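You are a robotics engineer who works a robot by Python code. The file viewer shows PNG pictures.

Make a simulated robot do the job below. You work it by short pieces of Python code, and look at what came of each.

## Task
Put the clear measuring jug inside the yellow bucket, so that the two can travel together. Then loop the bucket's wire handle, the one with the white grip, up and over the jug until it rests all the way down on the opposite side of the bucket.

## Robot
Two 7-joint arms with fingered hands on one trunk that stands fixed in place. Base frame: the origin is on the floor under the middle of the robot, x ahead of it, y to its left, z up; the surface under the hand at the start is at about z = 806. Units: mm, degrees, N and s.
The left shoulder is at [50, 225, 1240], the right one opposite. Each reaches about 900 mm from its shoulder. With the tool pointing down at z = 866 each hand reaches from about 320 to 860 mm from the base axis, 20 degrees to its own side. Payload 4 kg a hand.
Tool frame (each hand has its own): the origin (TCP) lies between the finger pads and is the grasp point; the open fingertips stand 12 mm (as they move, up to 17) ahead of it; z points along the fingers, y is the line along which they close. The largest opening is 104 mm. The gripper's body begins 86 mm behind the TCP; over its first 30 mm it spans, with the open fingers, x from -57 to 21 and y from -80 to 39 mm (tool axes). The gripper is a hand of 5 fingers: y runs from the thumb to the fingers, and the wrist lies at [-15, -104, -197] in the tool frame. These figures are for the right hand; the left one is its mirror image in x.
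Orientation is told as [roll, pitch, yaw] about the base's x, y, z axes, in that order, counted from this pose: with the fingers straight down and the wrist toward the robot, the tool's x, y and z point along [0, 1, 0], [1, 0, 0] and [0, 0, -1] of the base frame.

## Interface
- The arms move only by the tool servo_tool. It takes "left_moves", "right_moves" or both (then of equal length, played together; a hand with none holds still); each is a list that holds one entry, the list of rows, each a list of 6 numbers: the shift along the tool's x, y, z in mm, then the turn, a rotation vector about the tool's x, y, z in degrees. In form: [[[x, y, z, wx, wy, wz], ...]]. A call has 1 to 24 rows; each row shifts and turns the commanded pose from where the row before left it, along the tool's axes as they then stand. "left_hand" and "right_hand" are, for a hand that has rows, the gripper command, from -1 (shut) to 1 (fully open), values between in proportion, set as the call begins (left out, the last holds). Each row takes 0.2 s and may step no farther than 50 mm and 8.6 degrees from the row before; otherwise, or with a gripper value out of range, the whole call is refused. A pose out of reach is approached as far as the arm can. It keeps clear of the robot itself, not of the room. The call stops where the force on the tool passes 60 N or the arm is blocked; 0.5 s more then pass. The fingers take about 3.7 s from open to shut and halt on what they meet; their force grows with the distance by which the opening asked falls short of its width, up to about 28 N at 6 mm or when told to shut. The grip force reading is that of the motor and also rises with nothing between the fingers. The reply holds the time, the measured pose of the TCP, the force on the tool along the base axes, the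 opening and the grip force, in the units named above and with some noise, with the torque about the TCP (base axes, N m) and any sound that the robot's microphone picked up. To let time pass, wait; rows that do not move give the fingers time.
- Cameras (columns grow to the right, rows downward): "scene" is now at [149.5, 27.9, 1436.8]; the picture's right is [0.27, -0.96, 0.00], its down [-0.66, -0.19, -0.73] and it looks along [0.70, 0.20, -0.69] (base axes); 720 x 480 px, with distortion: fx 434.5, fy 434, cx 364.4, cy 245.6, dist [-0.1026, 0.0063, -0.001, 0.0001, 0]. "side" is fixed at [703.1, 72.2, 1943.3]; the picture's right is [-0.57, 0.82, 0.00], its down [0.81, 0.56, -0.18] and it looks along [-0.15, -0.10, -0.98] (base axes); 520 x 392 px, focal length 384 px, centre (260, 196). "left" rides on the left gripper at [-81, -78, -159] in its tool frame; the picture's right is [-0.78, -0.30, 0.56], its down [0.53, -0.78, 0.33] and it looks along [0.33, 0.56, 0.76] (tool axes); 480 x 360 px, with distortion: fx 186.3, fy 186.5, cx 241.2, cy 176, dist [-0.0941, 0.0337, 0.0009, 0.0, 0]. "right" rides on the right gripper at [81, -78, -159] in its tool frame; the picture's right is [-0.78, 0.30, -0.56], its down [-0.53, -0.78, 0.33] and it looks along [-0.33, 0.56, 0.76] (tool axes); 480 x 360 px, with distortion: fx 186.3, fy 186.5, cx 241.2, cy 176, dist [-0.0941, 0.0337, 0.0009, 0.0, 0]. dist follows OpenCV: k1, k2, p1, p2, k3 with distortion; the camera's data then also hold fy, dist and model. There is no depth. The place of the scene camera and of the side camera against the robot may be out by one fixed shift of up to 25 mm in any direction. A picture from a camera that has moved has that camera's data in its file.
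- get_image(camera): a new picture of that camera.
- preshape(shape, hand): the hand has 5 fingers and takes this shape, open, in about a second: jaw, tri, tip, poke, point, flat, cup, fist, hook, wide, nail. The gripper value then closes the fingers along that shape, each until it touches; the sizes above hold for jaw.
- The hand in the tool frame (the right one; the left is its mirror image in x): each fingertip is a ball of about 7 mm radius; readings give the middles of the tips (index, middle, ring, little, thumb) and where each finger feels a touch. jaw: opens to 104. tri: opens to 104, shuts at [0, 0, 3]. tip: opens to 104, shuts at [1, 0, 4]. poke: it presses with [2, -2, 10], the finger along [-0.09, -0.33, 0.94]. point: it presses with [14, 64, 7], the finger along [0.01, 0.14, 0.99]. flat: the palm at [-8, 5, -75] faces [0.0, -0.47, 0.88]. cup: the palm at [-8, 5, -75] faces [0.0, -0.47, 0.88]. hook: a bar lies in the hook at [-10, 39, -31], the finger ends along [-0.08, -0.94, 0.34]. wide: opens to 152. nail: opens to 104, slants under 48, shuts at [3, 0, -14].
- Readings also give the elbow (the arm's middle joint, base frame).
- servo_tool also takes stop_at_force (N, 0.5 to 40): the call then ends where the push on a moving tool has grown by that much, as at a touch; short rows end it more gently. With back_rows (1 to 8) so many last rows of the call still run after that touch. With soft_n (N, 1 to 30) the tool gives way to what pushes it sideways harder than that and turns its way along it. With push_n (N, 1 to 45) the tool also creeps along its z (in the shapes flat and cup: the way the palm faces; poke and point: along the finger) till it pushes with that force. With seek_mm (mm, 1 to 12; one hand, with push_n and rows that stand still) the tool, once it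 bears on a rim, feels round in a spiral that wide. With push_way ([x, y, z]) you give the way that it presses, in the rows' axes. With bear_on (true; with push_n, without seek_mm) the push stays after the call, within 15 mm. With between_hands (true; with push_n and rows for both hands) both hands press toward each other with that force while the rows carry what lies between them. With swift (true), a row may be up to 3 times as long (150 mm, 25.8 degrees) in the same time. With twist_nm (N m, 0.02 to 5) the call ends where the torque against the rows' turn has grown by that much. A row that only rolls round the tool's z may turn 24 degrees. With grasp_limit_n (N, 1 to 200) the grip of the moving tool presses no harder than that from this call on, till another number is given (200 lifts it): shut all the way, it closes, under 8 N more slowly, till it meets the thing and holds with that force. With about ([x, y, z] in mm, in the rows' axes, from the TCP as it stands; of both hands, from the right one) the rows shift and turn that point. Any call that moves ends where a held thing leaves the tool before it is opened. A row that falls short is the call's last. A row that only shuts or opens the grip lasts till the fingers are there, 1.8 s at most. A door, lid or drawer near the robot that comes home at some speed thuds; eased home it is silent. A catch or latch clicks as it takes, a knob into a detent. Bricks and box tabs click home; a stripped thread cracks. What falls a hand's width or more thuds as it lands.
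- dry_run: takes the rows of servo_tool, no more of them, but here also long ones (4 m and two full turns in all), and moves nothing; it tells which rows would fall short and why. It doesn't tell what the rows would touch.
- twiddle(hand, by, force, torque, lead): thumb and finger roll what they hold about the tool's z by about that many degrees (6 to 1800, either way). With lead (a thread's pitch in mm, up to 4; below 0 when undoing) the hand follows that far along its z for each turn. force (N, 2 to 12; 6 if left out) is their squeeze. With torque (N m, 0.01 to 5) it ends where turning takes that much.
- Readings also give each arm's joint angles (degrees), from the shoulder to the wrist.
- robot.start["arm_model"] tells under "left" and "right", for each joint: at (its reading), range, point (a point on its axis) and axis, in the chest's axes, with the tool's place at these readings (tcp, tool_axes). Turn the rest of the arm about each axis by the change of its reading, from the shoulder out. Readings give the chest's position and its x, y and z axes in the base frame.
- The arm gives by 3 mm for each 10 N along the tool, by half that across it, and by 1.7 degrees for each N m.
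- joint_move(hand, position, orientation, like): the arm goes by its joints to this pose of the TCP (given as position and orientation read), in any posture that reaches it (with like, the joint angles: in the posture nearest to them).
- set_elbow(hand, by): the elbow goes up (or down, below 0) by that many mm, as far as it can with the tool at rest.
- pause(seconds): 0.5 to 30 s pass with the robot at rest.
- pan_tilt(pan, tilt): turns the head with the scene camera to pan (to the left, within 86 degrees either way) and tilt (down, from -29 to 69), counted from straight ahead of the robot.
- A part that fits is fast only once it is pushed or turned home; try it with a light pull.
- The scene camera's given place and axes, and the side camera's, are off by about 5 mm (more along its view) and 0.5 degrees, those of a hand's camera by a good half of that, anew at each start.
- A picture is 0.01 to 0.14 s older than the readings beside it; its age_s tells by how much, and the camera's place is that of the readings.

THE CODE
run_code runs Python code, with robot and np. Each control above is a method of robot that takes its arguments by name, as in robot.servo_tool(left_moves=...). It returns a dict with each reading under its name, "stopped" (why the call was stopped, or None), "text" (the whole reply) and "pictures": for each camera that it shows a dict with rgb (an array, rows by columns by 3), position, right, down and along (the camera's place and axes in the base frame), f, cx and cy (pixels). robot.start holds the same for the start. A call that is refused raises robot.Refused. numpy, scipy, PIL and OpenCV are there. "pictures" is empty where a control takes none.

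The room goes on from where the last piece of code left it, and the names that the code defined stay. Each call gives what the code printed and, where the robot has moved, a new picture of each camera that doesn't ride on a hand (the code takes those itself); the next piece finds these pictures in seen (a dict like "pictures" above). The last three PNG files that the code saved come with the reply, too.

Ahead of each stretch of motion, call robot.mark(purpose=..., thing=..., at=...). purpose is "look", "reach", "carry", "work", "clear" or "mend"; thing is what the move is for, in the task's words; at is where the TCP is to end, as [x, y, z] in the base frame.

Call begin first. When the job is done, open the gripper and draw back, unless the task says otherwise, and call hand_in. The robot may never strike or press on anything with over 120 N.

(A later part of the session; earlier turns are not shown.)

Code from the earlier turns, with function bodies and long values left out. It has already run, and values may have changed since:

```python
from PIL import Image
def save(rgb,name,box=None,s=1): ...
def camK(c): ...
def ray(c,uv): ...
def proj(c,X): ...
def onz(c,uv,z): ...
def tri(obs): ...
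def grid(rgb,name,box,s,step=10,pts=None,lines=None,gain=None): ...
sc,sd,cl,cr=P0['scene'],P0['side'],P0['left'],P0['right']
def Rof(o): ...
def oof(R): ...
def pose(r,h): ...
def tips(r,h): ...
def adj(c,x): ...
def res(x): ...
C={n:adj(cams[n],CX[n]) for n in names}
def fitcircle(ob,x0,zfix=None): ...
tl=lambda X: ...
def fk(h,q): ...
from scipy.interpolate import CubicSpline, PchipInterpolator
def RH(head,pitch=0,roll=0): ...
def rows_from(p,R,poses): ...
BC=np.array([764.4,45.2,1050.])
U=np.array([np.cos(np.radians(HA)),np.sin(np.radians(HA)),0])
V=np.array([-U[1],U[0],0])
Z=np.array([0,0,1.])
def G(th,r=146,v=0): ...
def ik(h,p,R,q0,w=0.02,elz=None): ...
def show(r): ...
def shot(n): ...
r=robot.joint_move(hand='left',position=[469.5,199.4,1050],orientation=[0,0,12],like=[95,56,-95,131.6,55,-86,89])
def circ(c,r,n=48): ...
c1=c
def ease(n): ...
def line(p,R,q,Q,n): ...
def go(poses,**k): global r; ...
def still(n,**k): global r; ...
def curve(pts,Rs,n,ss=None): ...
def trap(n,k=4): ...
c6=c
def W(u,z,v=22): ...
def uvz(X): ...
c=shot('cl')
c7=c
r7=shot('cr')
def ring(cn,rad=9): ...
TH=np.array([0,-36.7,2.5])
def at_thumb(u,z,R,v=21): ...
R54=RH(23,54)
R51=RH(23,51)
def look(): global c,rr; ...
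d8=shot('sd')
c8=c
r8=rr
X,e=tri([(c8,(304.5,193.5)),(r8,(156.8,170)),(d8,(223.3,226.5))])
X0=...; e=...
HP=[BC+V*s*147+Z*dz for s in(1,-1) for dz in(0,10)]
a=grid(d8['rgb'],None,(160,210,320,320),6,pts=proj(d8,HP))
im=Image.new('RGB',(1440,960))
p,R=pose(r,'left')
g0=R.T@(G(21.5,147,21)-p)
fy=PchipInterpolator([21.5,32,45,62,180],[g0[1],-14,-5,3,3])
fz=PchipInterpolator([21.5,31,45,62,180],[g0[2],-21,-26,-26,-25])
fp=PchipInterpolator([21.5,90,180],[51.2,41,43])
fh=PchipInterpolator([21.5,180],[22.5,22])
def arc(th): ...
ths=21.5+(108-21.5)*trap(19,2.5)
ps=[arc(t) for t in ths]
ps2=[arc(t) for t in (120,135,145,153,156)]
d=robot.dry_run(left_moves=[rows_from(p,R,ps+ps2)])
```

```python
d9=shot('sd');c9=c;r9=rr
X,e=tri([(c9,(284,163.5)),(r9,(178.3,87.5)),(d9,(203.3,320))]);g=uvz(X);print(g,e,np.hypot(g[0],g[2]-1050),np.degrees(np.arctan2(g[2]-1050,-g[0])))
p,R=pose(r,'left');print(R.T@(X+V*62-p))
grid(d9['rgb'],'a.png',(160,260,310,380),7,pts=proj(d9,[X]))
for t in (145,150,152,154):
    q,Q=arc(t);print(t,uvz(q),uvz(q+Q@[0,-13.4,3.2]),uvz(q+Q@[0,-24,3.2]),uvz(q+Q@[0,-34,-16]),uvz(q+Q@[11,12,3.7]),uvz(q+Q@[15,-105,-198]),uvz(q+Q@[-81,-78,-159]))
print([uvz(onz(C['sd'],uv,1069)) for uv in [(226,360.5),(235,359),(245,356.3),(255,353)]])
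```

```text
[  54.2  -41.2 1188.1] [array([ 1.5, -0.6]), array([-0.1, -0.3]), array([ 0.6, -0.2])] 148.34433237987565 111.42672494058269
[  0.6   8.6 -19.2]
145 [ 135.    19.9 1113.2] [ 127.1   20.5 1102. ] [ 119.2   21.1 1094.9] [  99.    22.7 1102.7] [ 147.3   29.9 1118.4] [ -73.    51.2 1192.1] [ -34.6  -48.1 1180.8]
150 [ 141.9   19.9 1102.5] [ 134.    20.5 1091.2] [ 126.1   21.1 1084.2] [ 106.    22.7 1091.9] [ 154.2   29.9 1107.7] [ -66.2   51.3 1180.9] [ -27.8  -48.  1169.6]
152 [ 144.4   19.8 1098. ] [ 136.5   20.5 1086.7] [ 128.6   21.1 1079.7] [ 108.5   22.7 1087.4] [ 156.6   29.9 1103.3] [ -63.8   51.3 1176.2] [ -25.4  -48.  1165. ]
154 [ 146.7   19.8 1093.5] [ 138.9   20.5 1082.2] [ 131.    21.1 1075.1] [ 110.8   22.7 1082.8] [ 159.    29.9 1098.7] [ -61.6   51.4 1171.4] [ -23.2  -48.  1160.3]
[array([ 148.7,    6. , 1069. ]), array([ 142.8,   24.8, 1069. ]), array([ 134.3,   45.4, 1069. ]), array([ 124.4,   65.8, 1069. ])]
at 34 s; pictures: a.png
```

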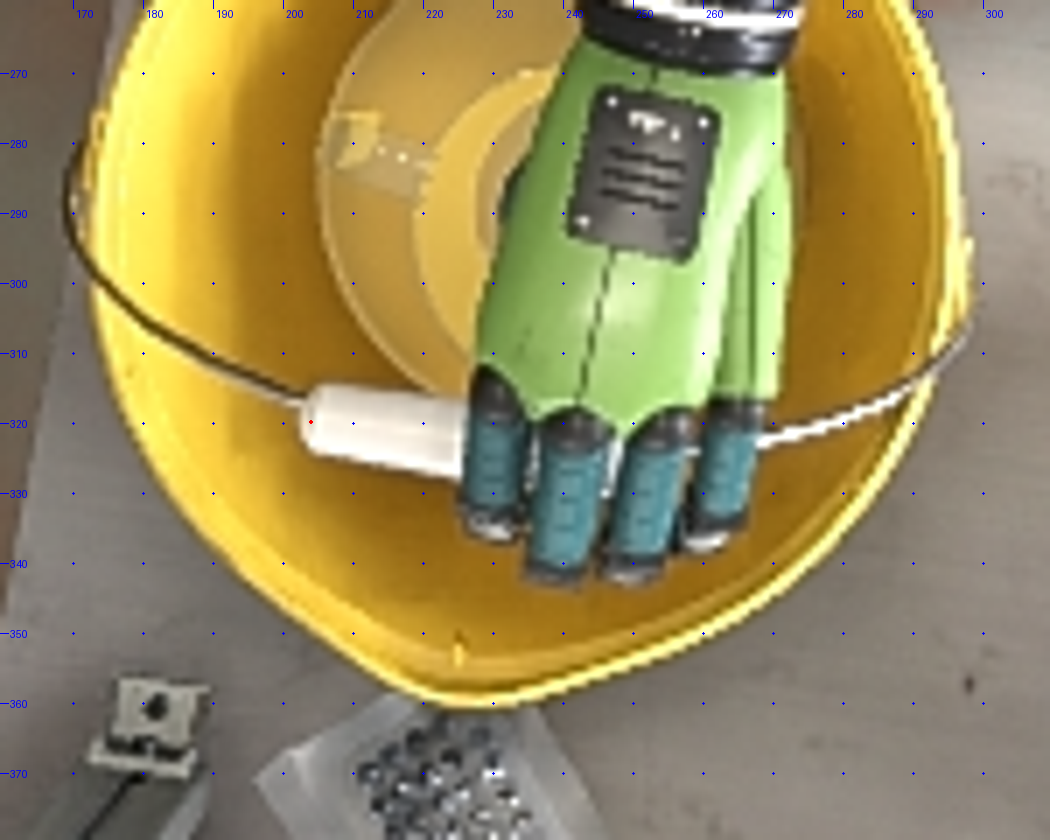

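```python
ths=108+(153-108)*trap(11,2.5)
ps=[arc(t) for t in ths]
robot.mark(purpose='work',thing="bucket's wire handle with the white grip",at=ps[-1][0].tolist())
go(ps)
look()
d10=shot('sd');grid(d10['rgb'],'c.png',(160,270,310,392),7,pts=proj(d10,[G(t,147,-41.5) for t in range(90,186,5)]))
```

```text
{'stopped': None, 'clock': 36.9, 'left_position': [886.5, 128.5, 1096.2], 'left_orientation': [-0.2, -41.8, 22.3], 'left_ft_force': [-0.7, -0.2, -1.3], 'left_torque': [-0.01, -0.03, -0.01], 'left_finger_gap': 10.9, 'left_grip_force': 0.1, 'left_shape': 'wide', 'left_fingertips': [[-5.3, 12.3, 3.8], [11.1, 12.1, 3.7], [28.3, 11.9, 1.1], [41.8, 14.7, -12.5], [0.0, -13.0, 2.7]], 'left_touch': [None, None, None, None, [0.2, -10.0, -8.1]], 'left_joint angles': [90.6, 1.9, -111.8, 35.7, 23.3, -52.8, 96.8], 'left_elbow': [399.3, 218.2, 1237.3], "left joints allow a turn about the tool's z of": [50.0, -10.0]}
[[ 157.7   13.6 1101.6]
 [ 158.8   30.  1101.5]
 [ 158.2   47.3 1103.2]
 [ 152.3   61.3 1115.2]
 [ 138.6   20.4 1085.5]]
at 37 s; pictures: scene, side, a.png, b.png, c.png
```

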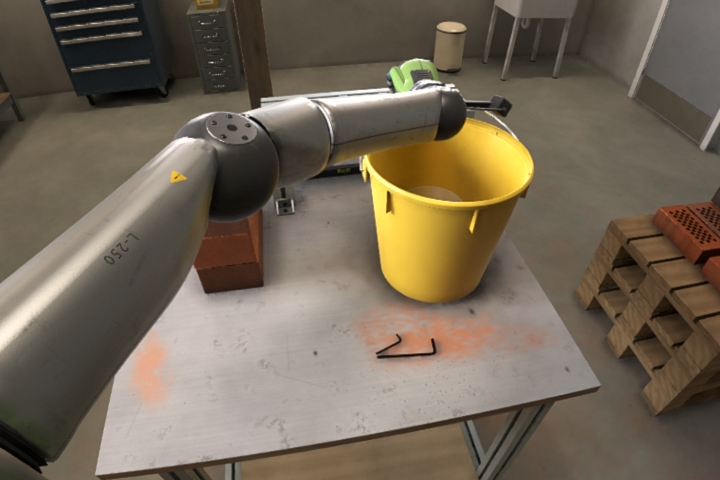

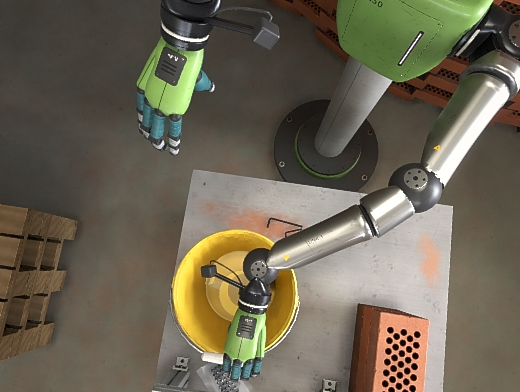

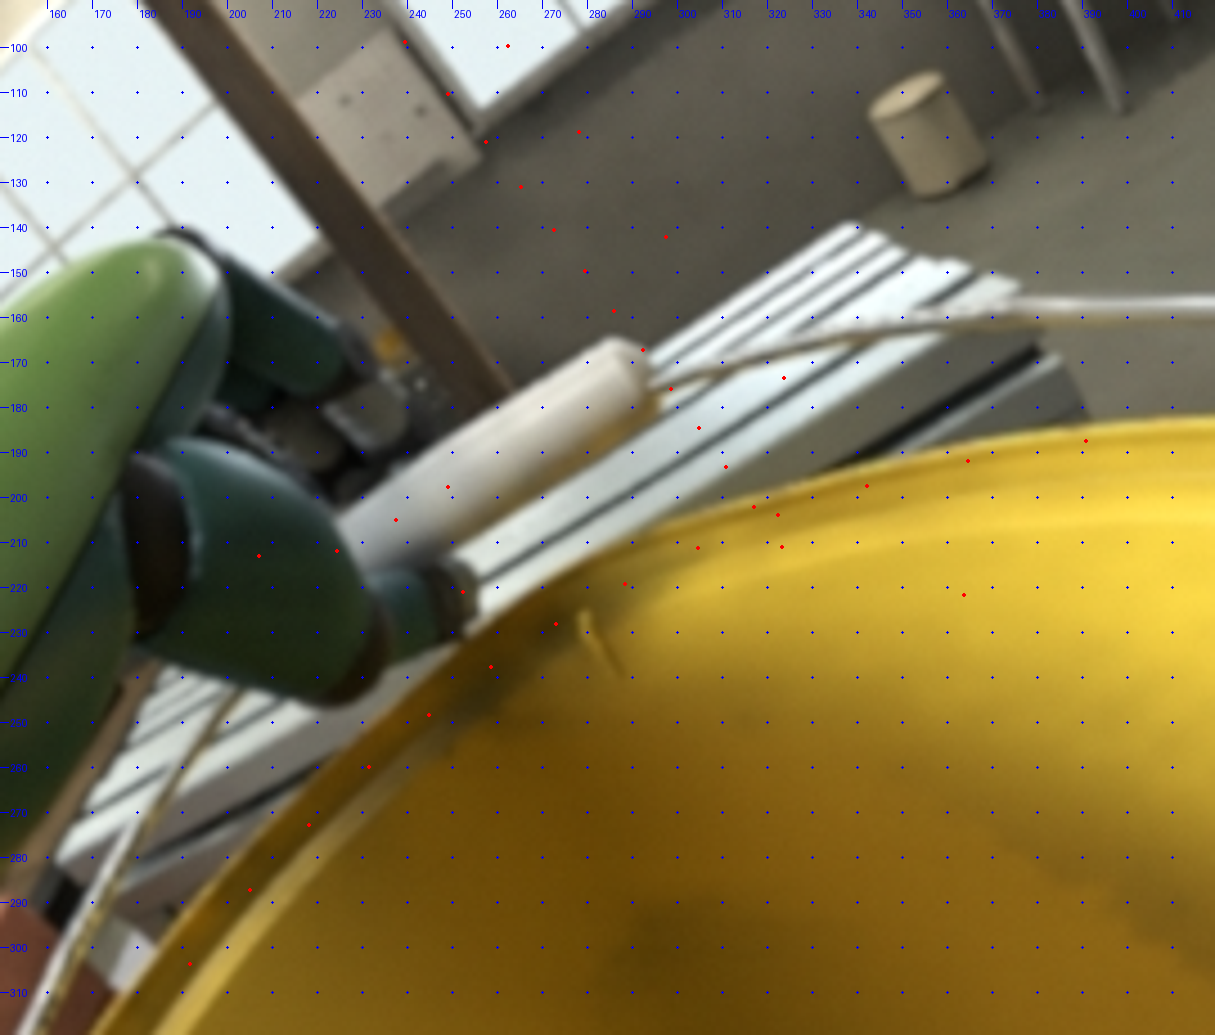

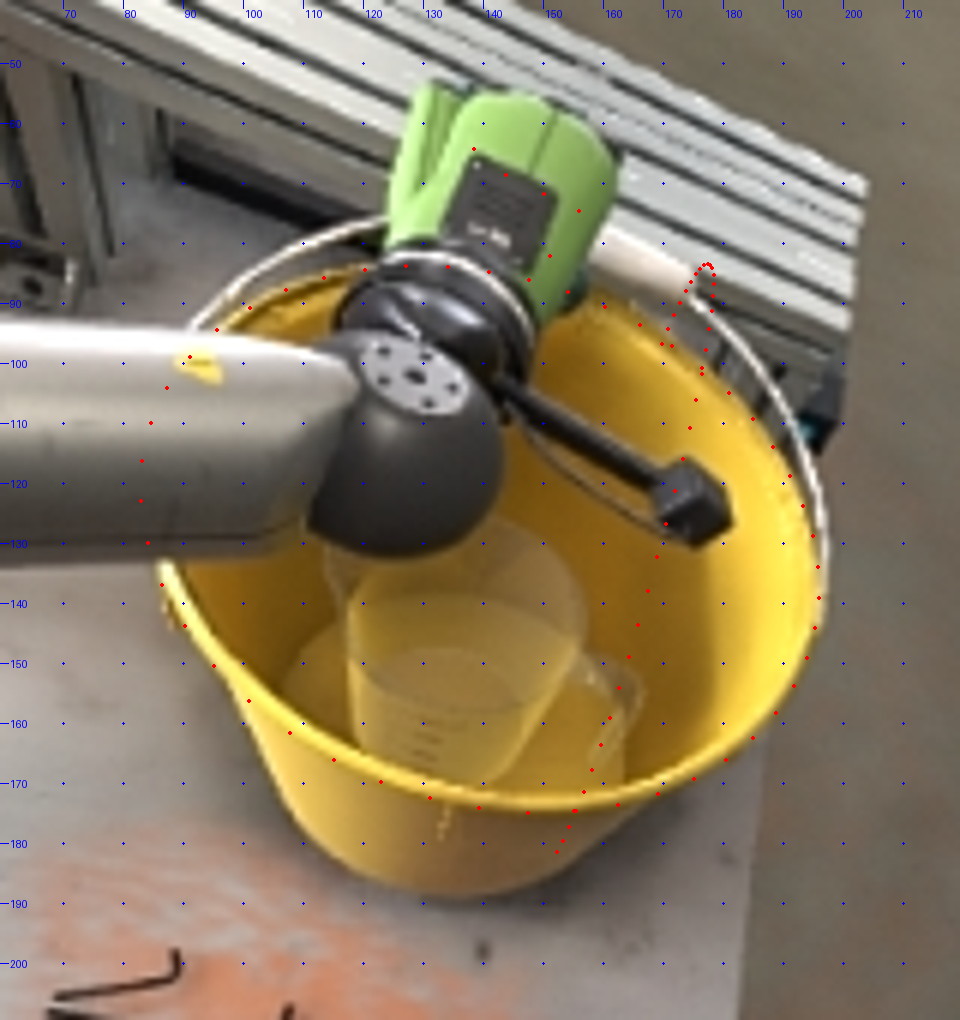

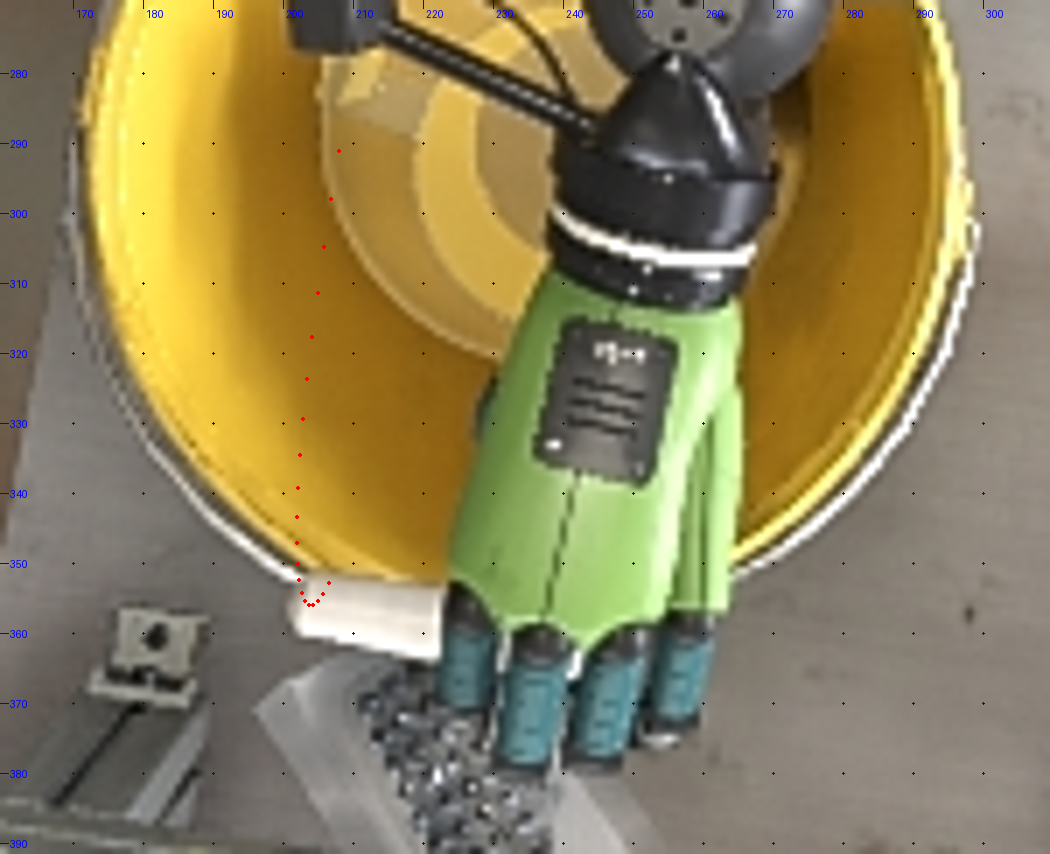

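```python
p,R=pose(r,'left')
q=p-U*5-Z*4
robot.mark(purpose='clear',thing="bucket's wire handle with the white grip",at=q.tolist())
go(line(p,R,q,R,5),left_hand=38/76-1)
look()
d11=shot('sd');grid(d11['rgb'],'c.png',(160,270,310,392),7,pts=proj(d11,[G(t,147,-41.5) for t in range(90,186,5)]))
```

```text
{'stopped': None, 'clock': 38.5, 'left_position': [882.9, 126.5, 1092.3], 'left_orientation': [-0.1, -41.9, 22.4], 'left_ft_force': [-0.2, -0.5, -0.2], 'left_torque': [0.0, 0.01, -0.01], 'left_finger_gap': 37.4, 'left_grip_force': 0.0, 'left_shape': 'wide', 'left_fingertips': [[-6.5, 25.4, 4.0], [11.4, 24.9, 4.2], [27.3, 25.9, 1.1], [41.0, 28.3, -12.8], [-1.0, -26.4, 3.9]], 'left_joint angles': [90.5, 2.4, -111.9, 37.3, 22.7, -53.8, 97.7], 'left_elbow': [401.7, 221.6, 1235.7], "left joints allow a turn about the tool's z of": [50.0, -20.0]}
[[ 163.4   11.6 1106.3]
 [ 164.5   29.4 1105.8]
 [ 164.3   45.4 1108.7]
 [ 157.9   59.6 1120.7]
 [ 125.3   19.9 1071.8]]
at 39 s; pictures: scene, side, a.png, b.png, c.png
```

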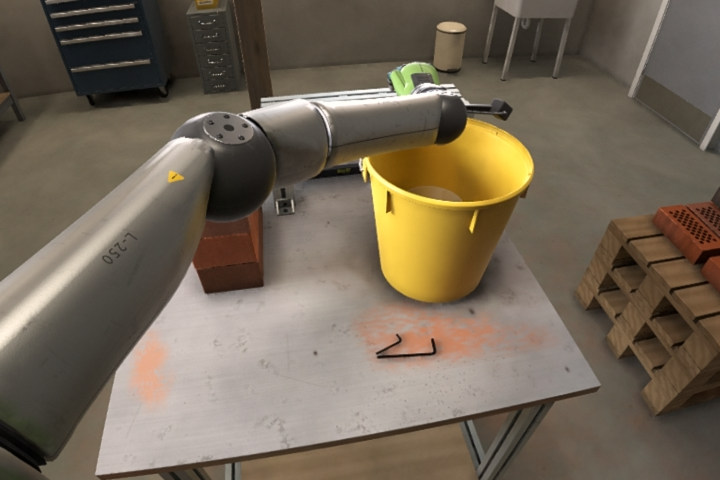

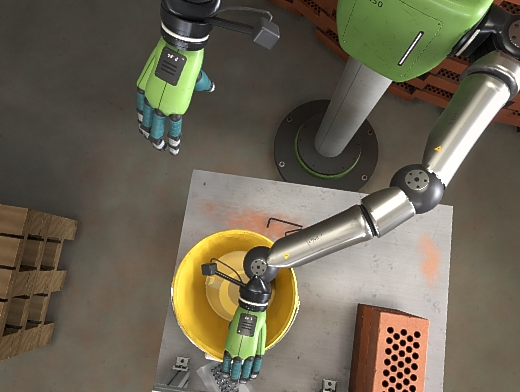

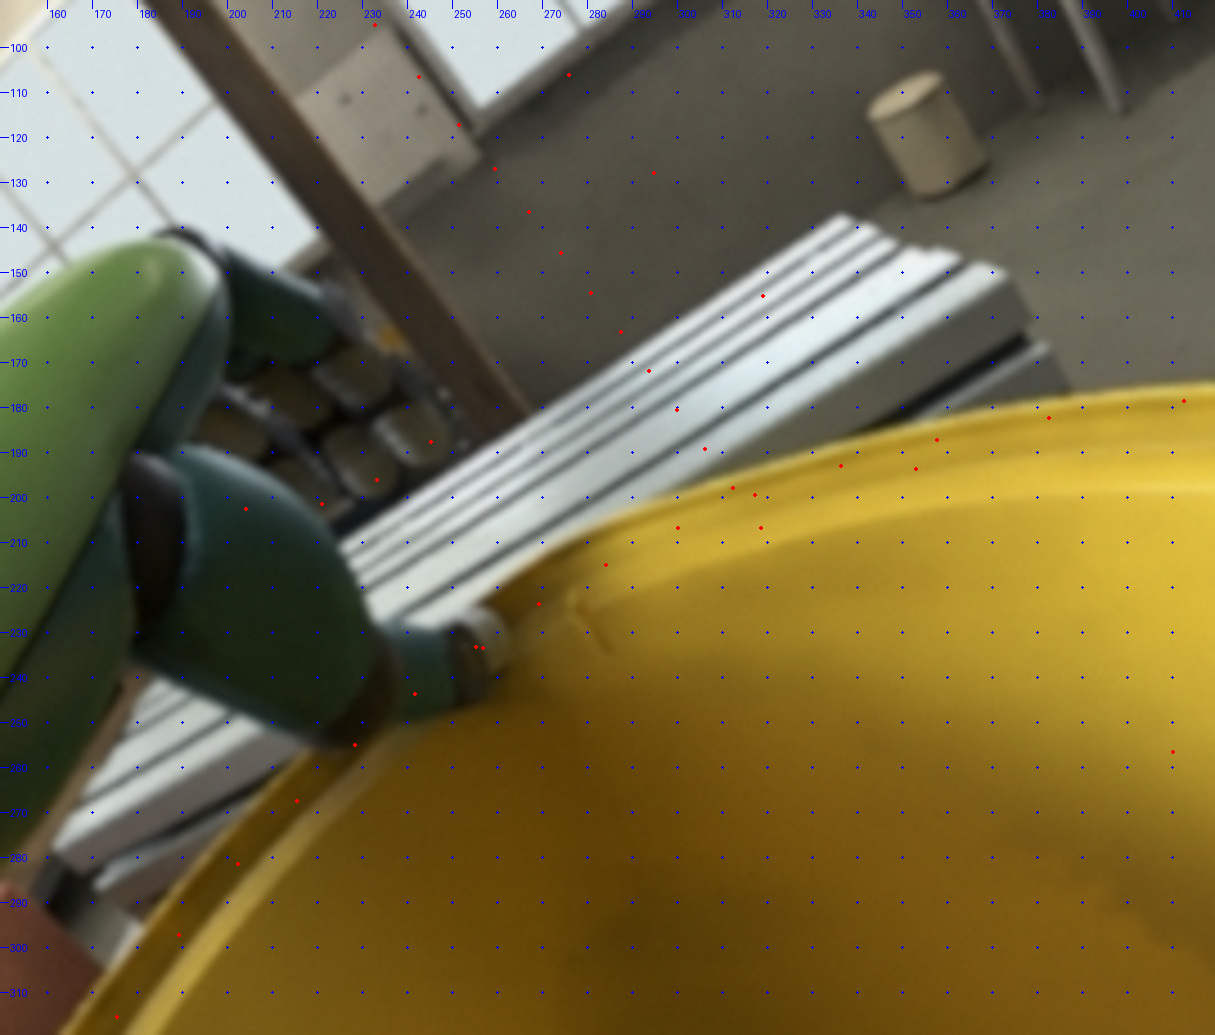

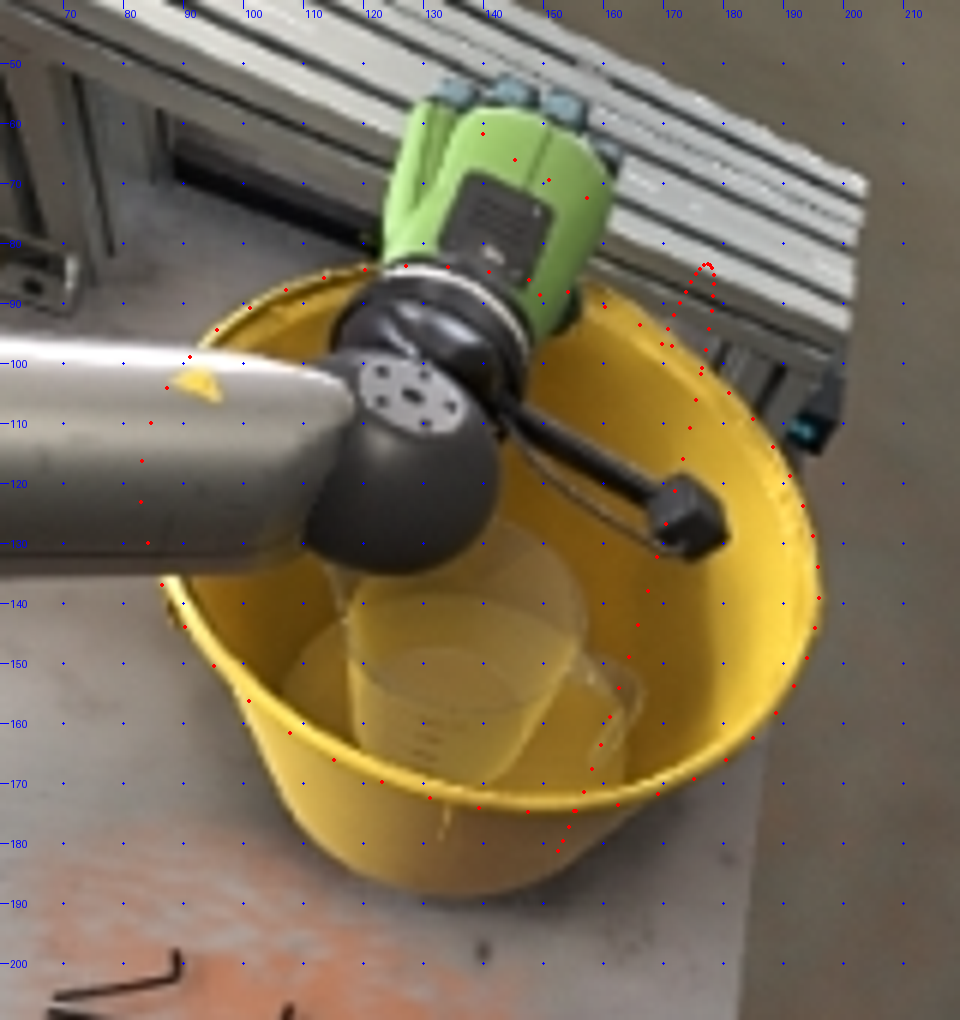

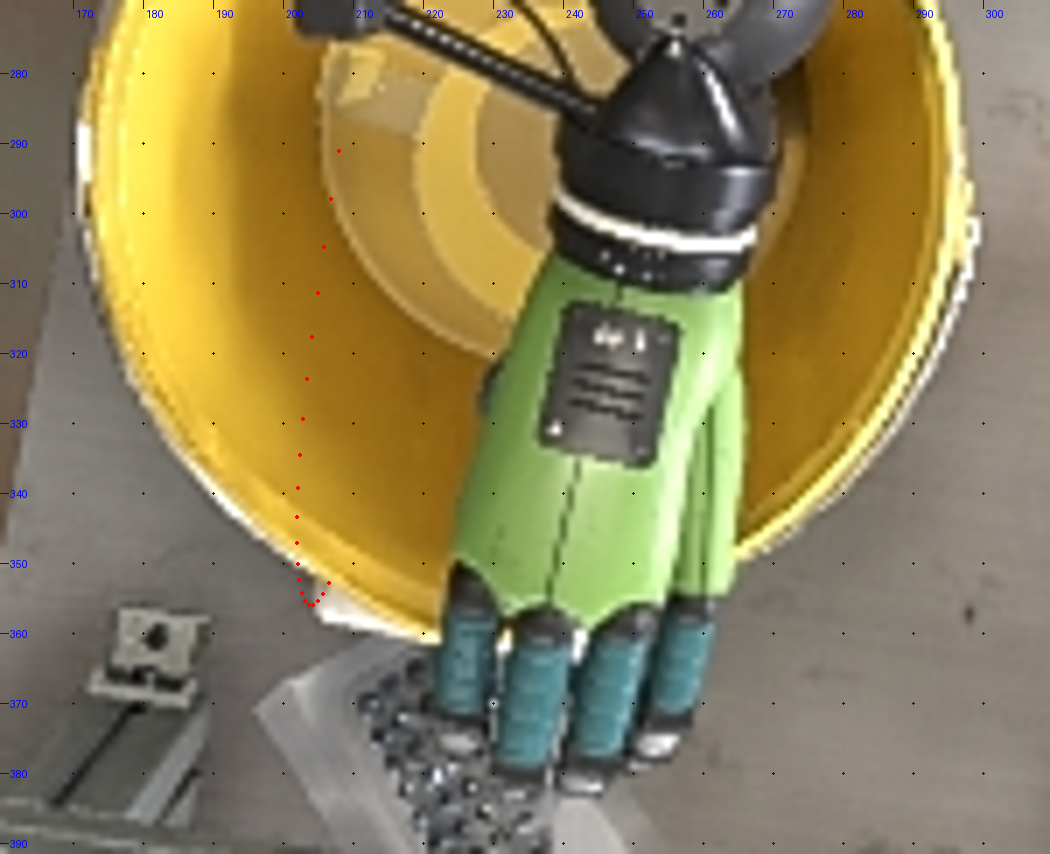

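```python
p,R=pose(r,'left')
end=np.array([640,260,1230.])
ps=curve([p,p+[-35,0,45],(750,180,1200),end],[R,RH(8,25)],14,trap(14,3))
d=robot.dry_run(left_moves=[rows_from(p,R,ps)]);print(d['text'])
if 'every row is in reach' in d['text']:
    robot.mark(purpose='clear',thing="bucket's wire handle with the white grip",at=end.tolist())
    go(ps,left_hand=0.4)
c=shot('cl');d12=shot('sd');s12=shot('sc')
def wire(th): return [G(th,149*np.cos(a),149*np.sin(a)) for a in np.radians(np.arange(20,91,10))]
grid(d12['rgb'],'a.png',(160,215,315,375),6.5,step=0,pts=proj(d12,[G(182.5,147,v) for v in(-41.5,43)]))
uv=proj(c,BC+V*147)[0];print(uv)
grid(c['rgb'],'b.png',(230,60,480,310),4.5,step=0,pts=proj(c,wire(182.5)))
grid(shot('cr')['rgb'],'c.png',(60,60,220,210),6,step=0,pts=proj(C['cr'],circ([764.4,45.2,1066],140)))
```

```text
every row is in reach
left fingertips at the last pose, as now bent (base frame): [[665.0, 258.0, 1237.0], [663.0, 275.0, 1237.0], [660.0, 292.0, 1239.0], [654.0, 305.0, 1252.0], [617.0, 257.0, 1215.0]]
{'stopped': None, 'clock': 41.8, 'left_position': [639.6, 261.0, 1229.8], 'left_orientation': [-0.2, -25.2, 7.7], 'left_ft_force': [-0.7, 0.7, 0.6], 'left_torque': [0.03, 0.03, 0.0], 'left_finger_gap': 105.4, 'left_grip_force': 0.0, 'left_shape': 'wide', 'left_fingertips': [[-6.1, 59.6, 1.2], [11.6, 59.1, 3.2], [27.9, 61.5, 0.2], [42.4, 56.9, -18.3], [0.3, -60.7, 0.8]], 'left_joint angles': [121.0, 54.6, -108.0, 108.6, 51.4, -63.8, 72.8], 'left_elbow': [240.2, 502.0, 1348.1], "left joints allow a turn about the tool's z of": [210.0, -120.0]}
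[359.1 222.9]
at 42 s; pictures: scene, side, a.png, b.png, c.png
```

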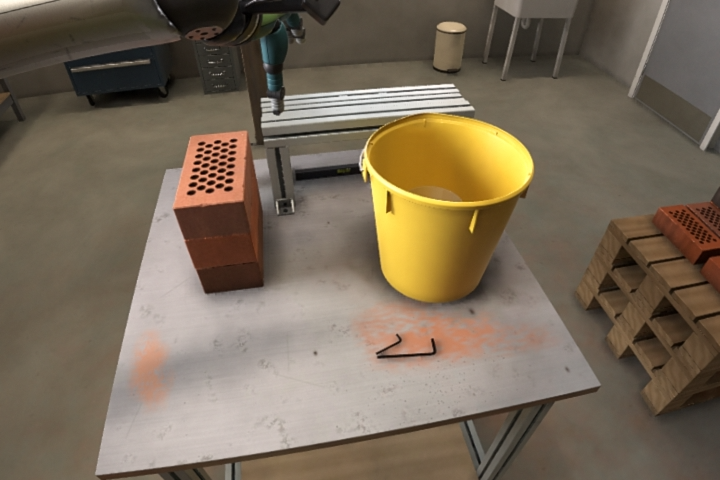

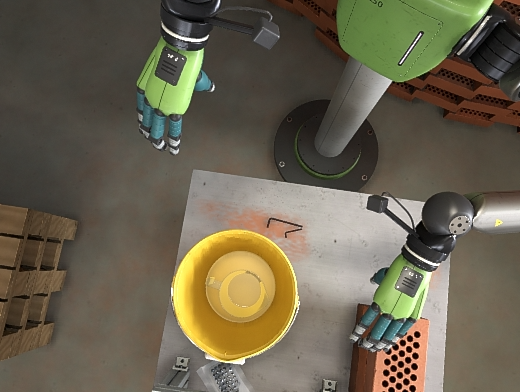

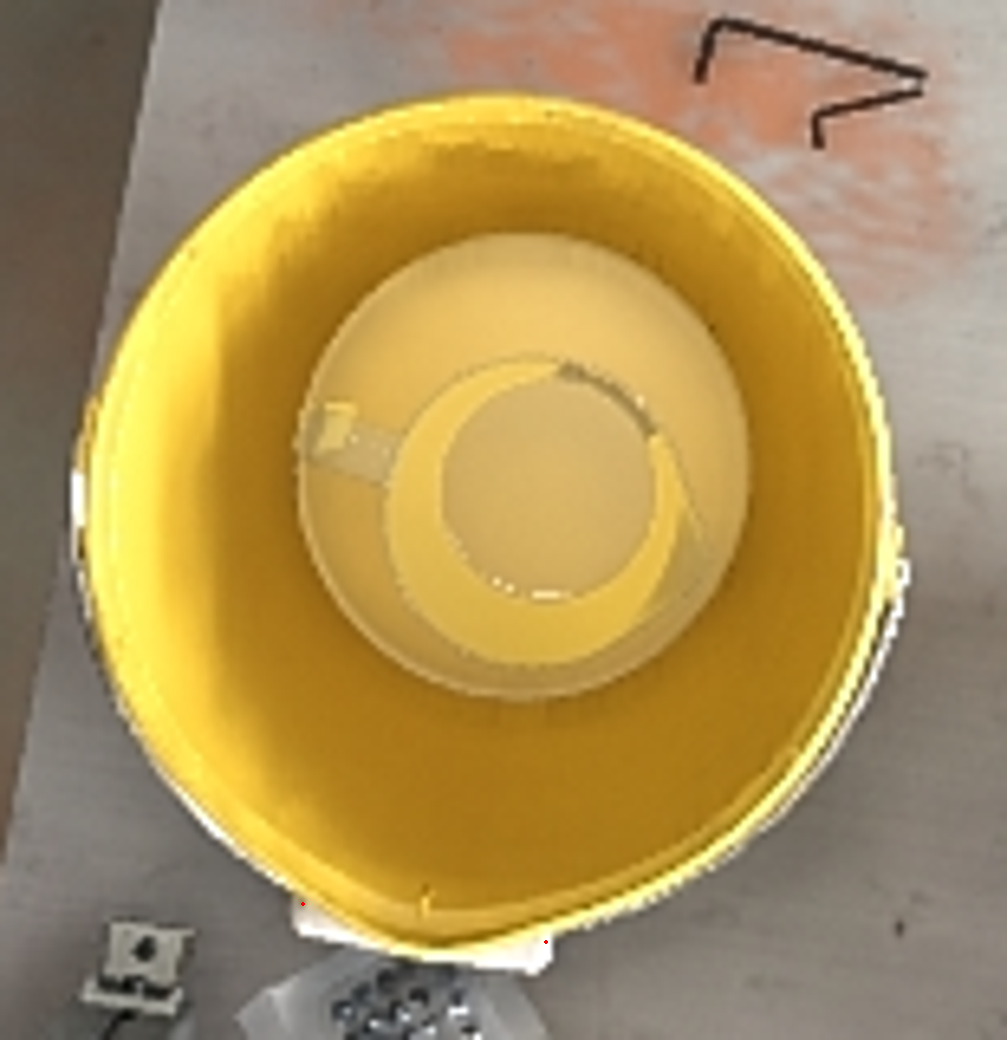

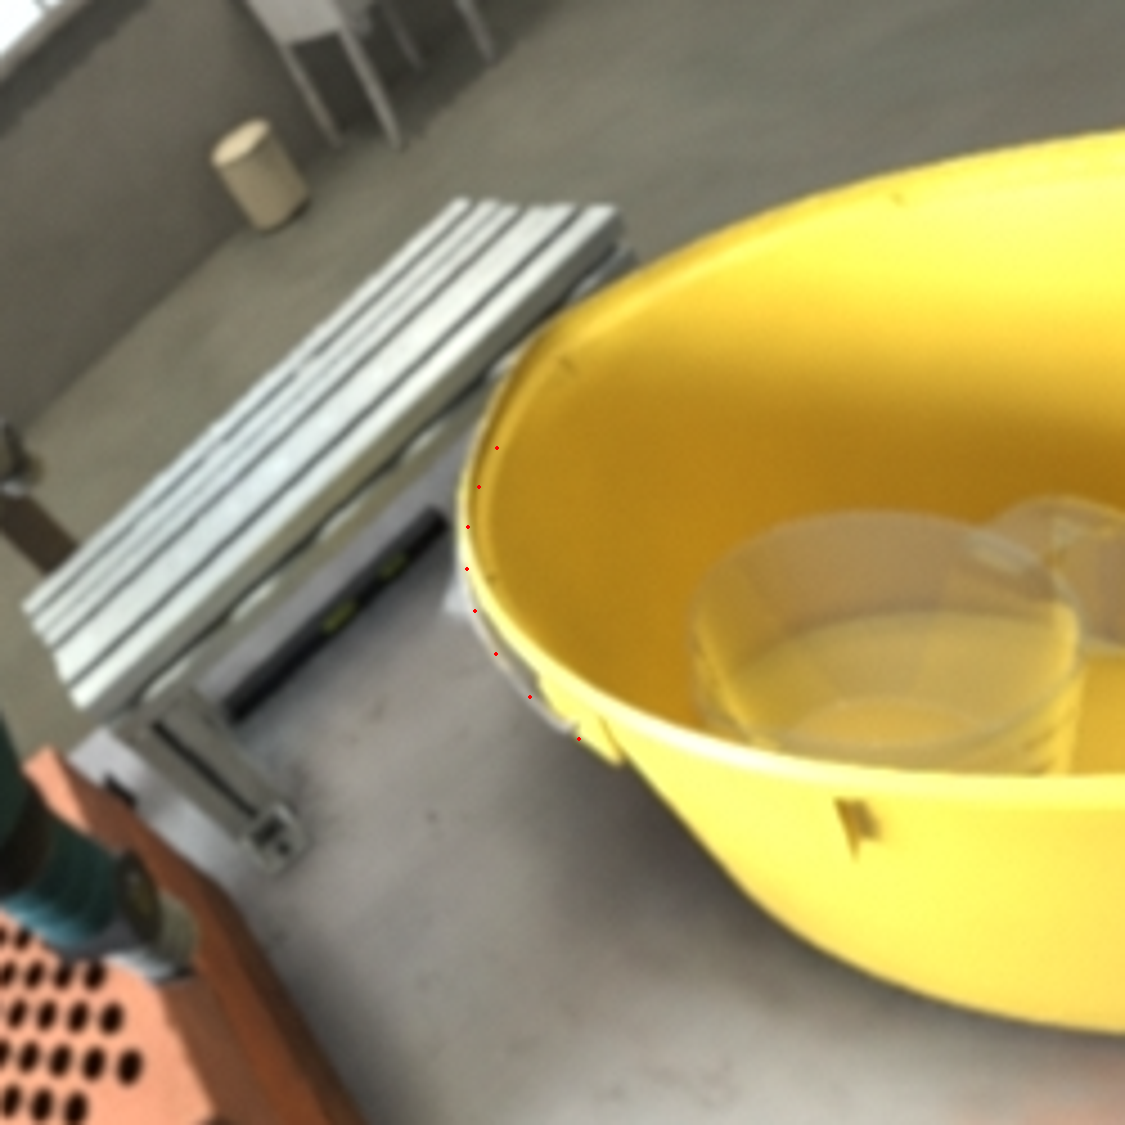

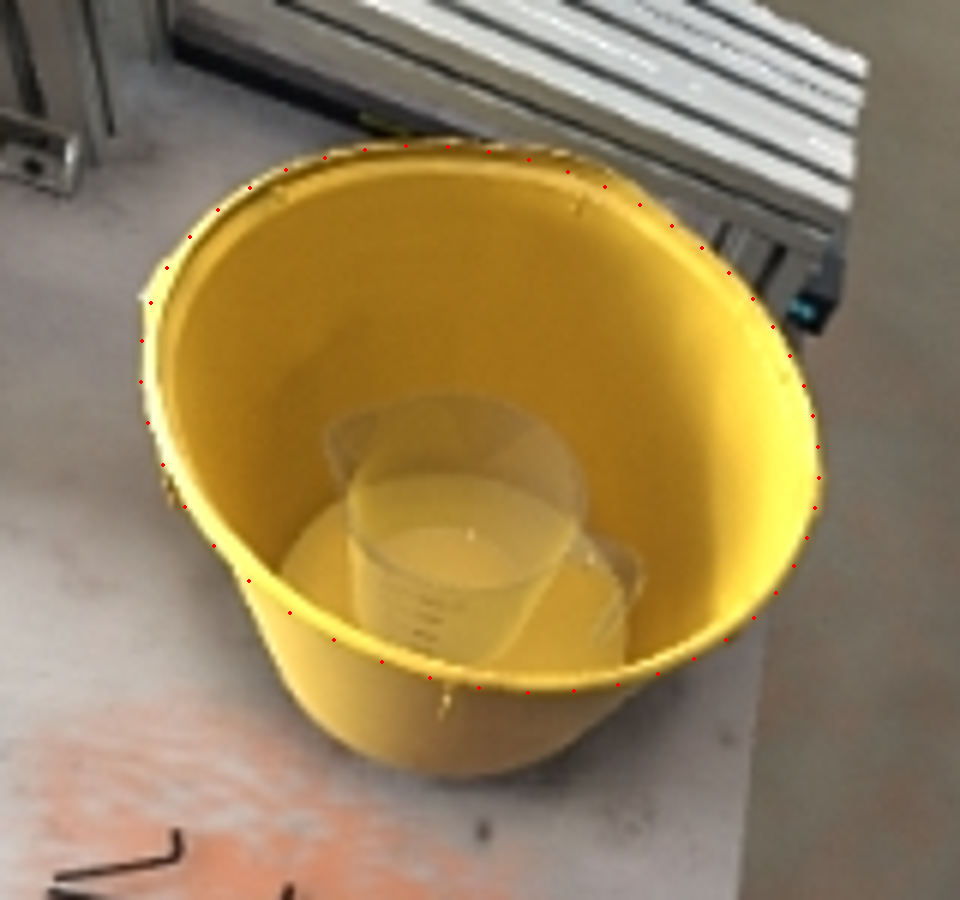

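```python
im=Image.new('RGB',(1440,1080))
for i,th in enumerate((176,182.3,188)):
    PT=np.vstack([np.array(ring(G(th,147,43)))+U*2,np.array(wire(th))+U*2])
    im.paste(grid(c['rgb'],None,(315,125,395,235),6,step=0,pts=proj(c,PT)),(480*i,0))
    im.paste(grid(s12['rgb'],None,(345,125,405,177),8,step=0,pts=proj(s12,PT)),(480*i,660))
im.save('a.png')
df=np.abs(d12['rgb'].astype(int)-sd['rgb'].astype(int)).astype(np.uint8);save(df,'b.png',None,2)
```

```text
at 42 s; pictures: a.png, b.png
```

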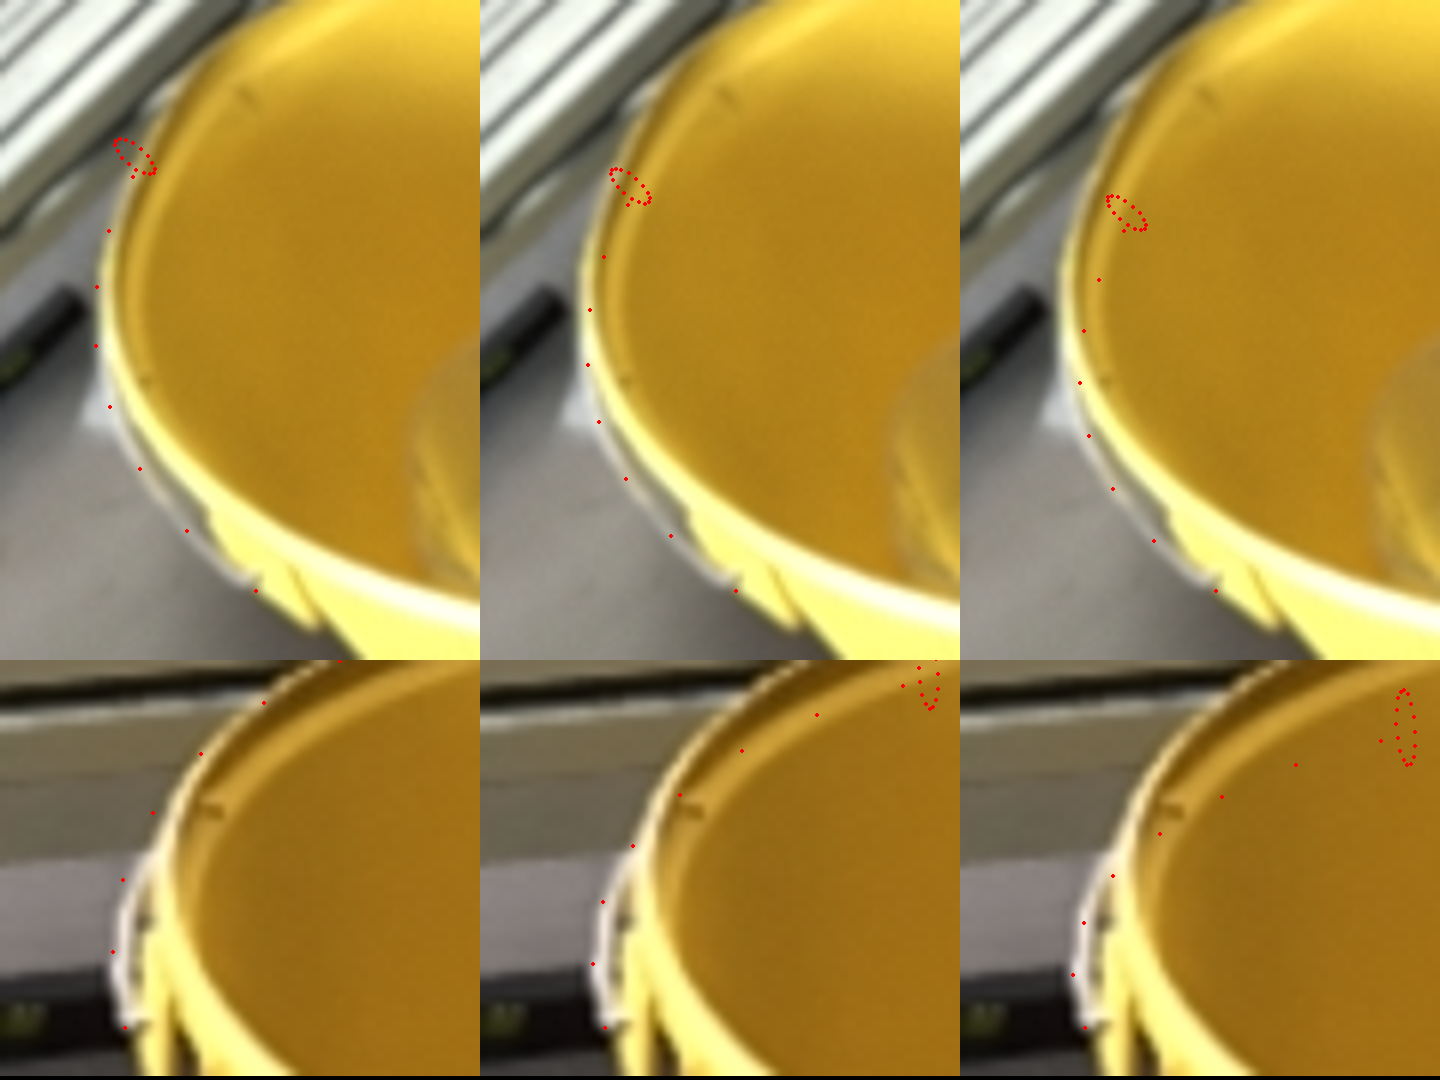

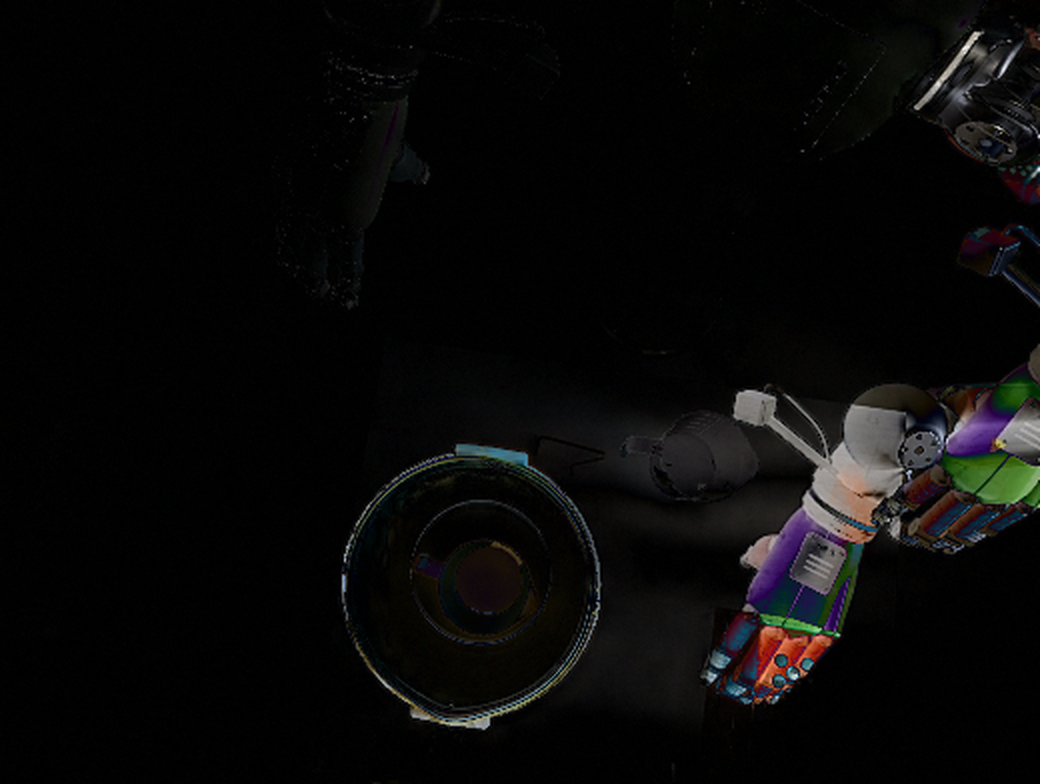

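Request:
hand_in()

```text
Handed in.
```

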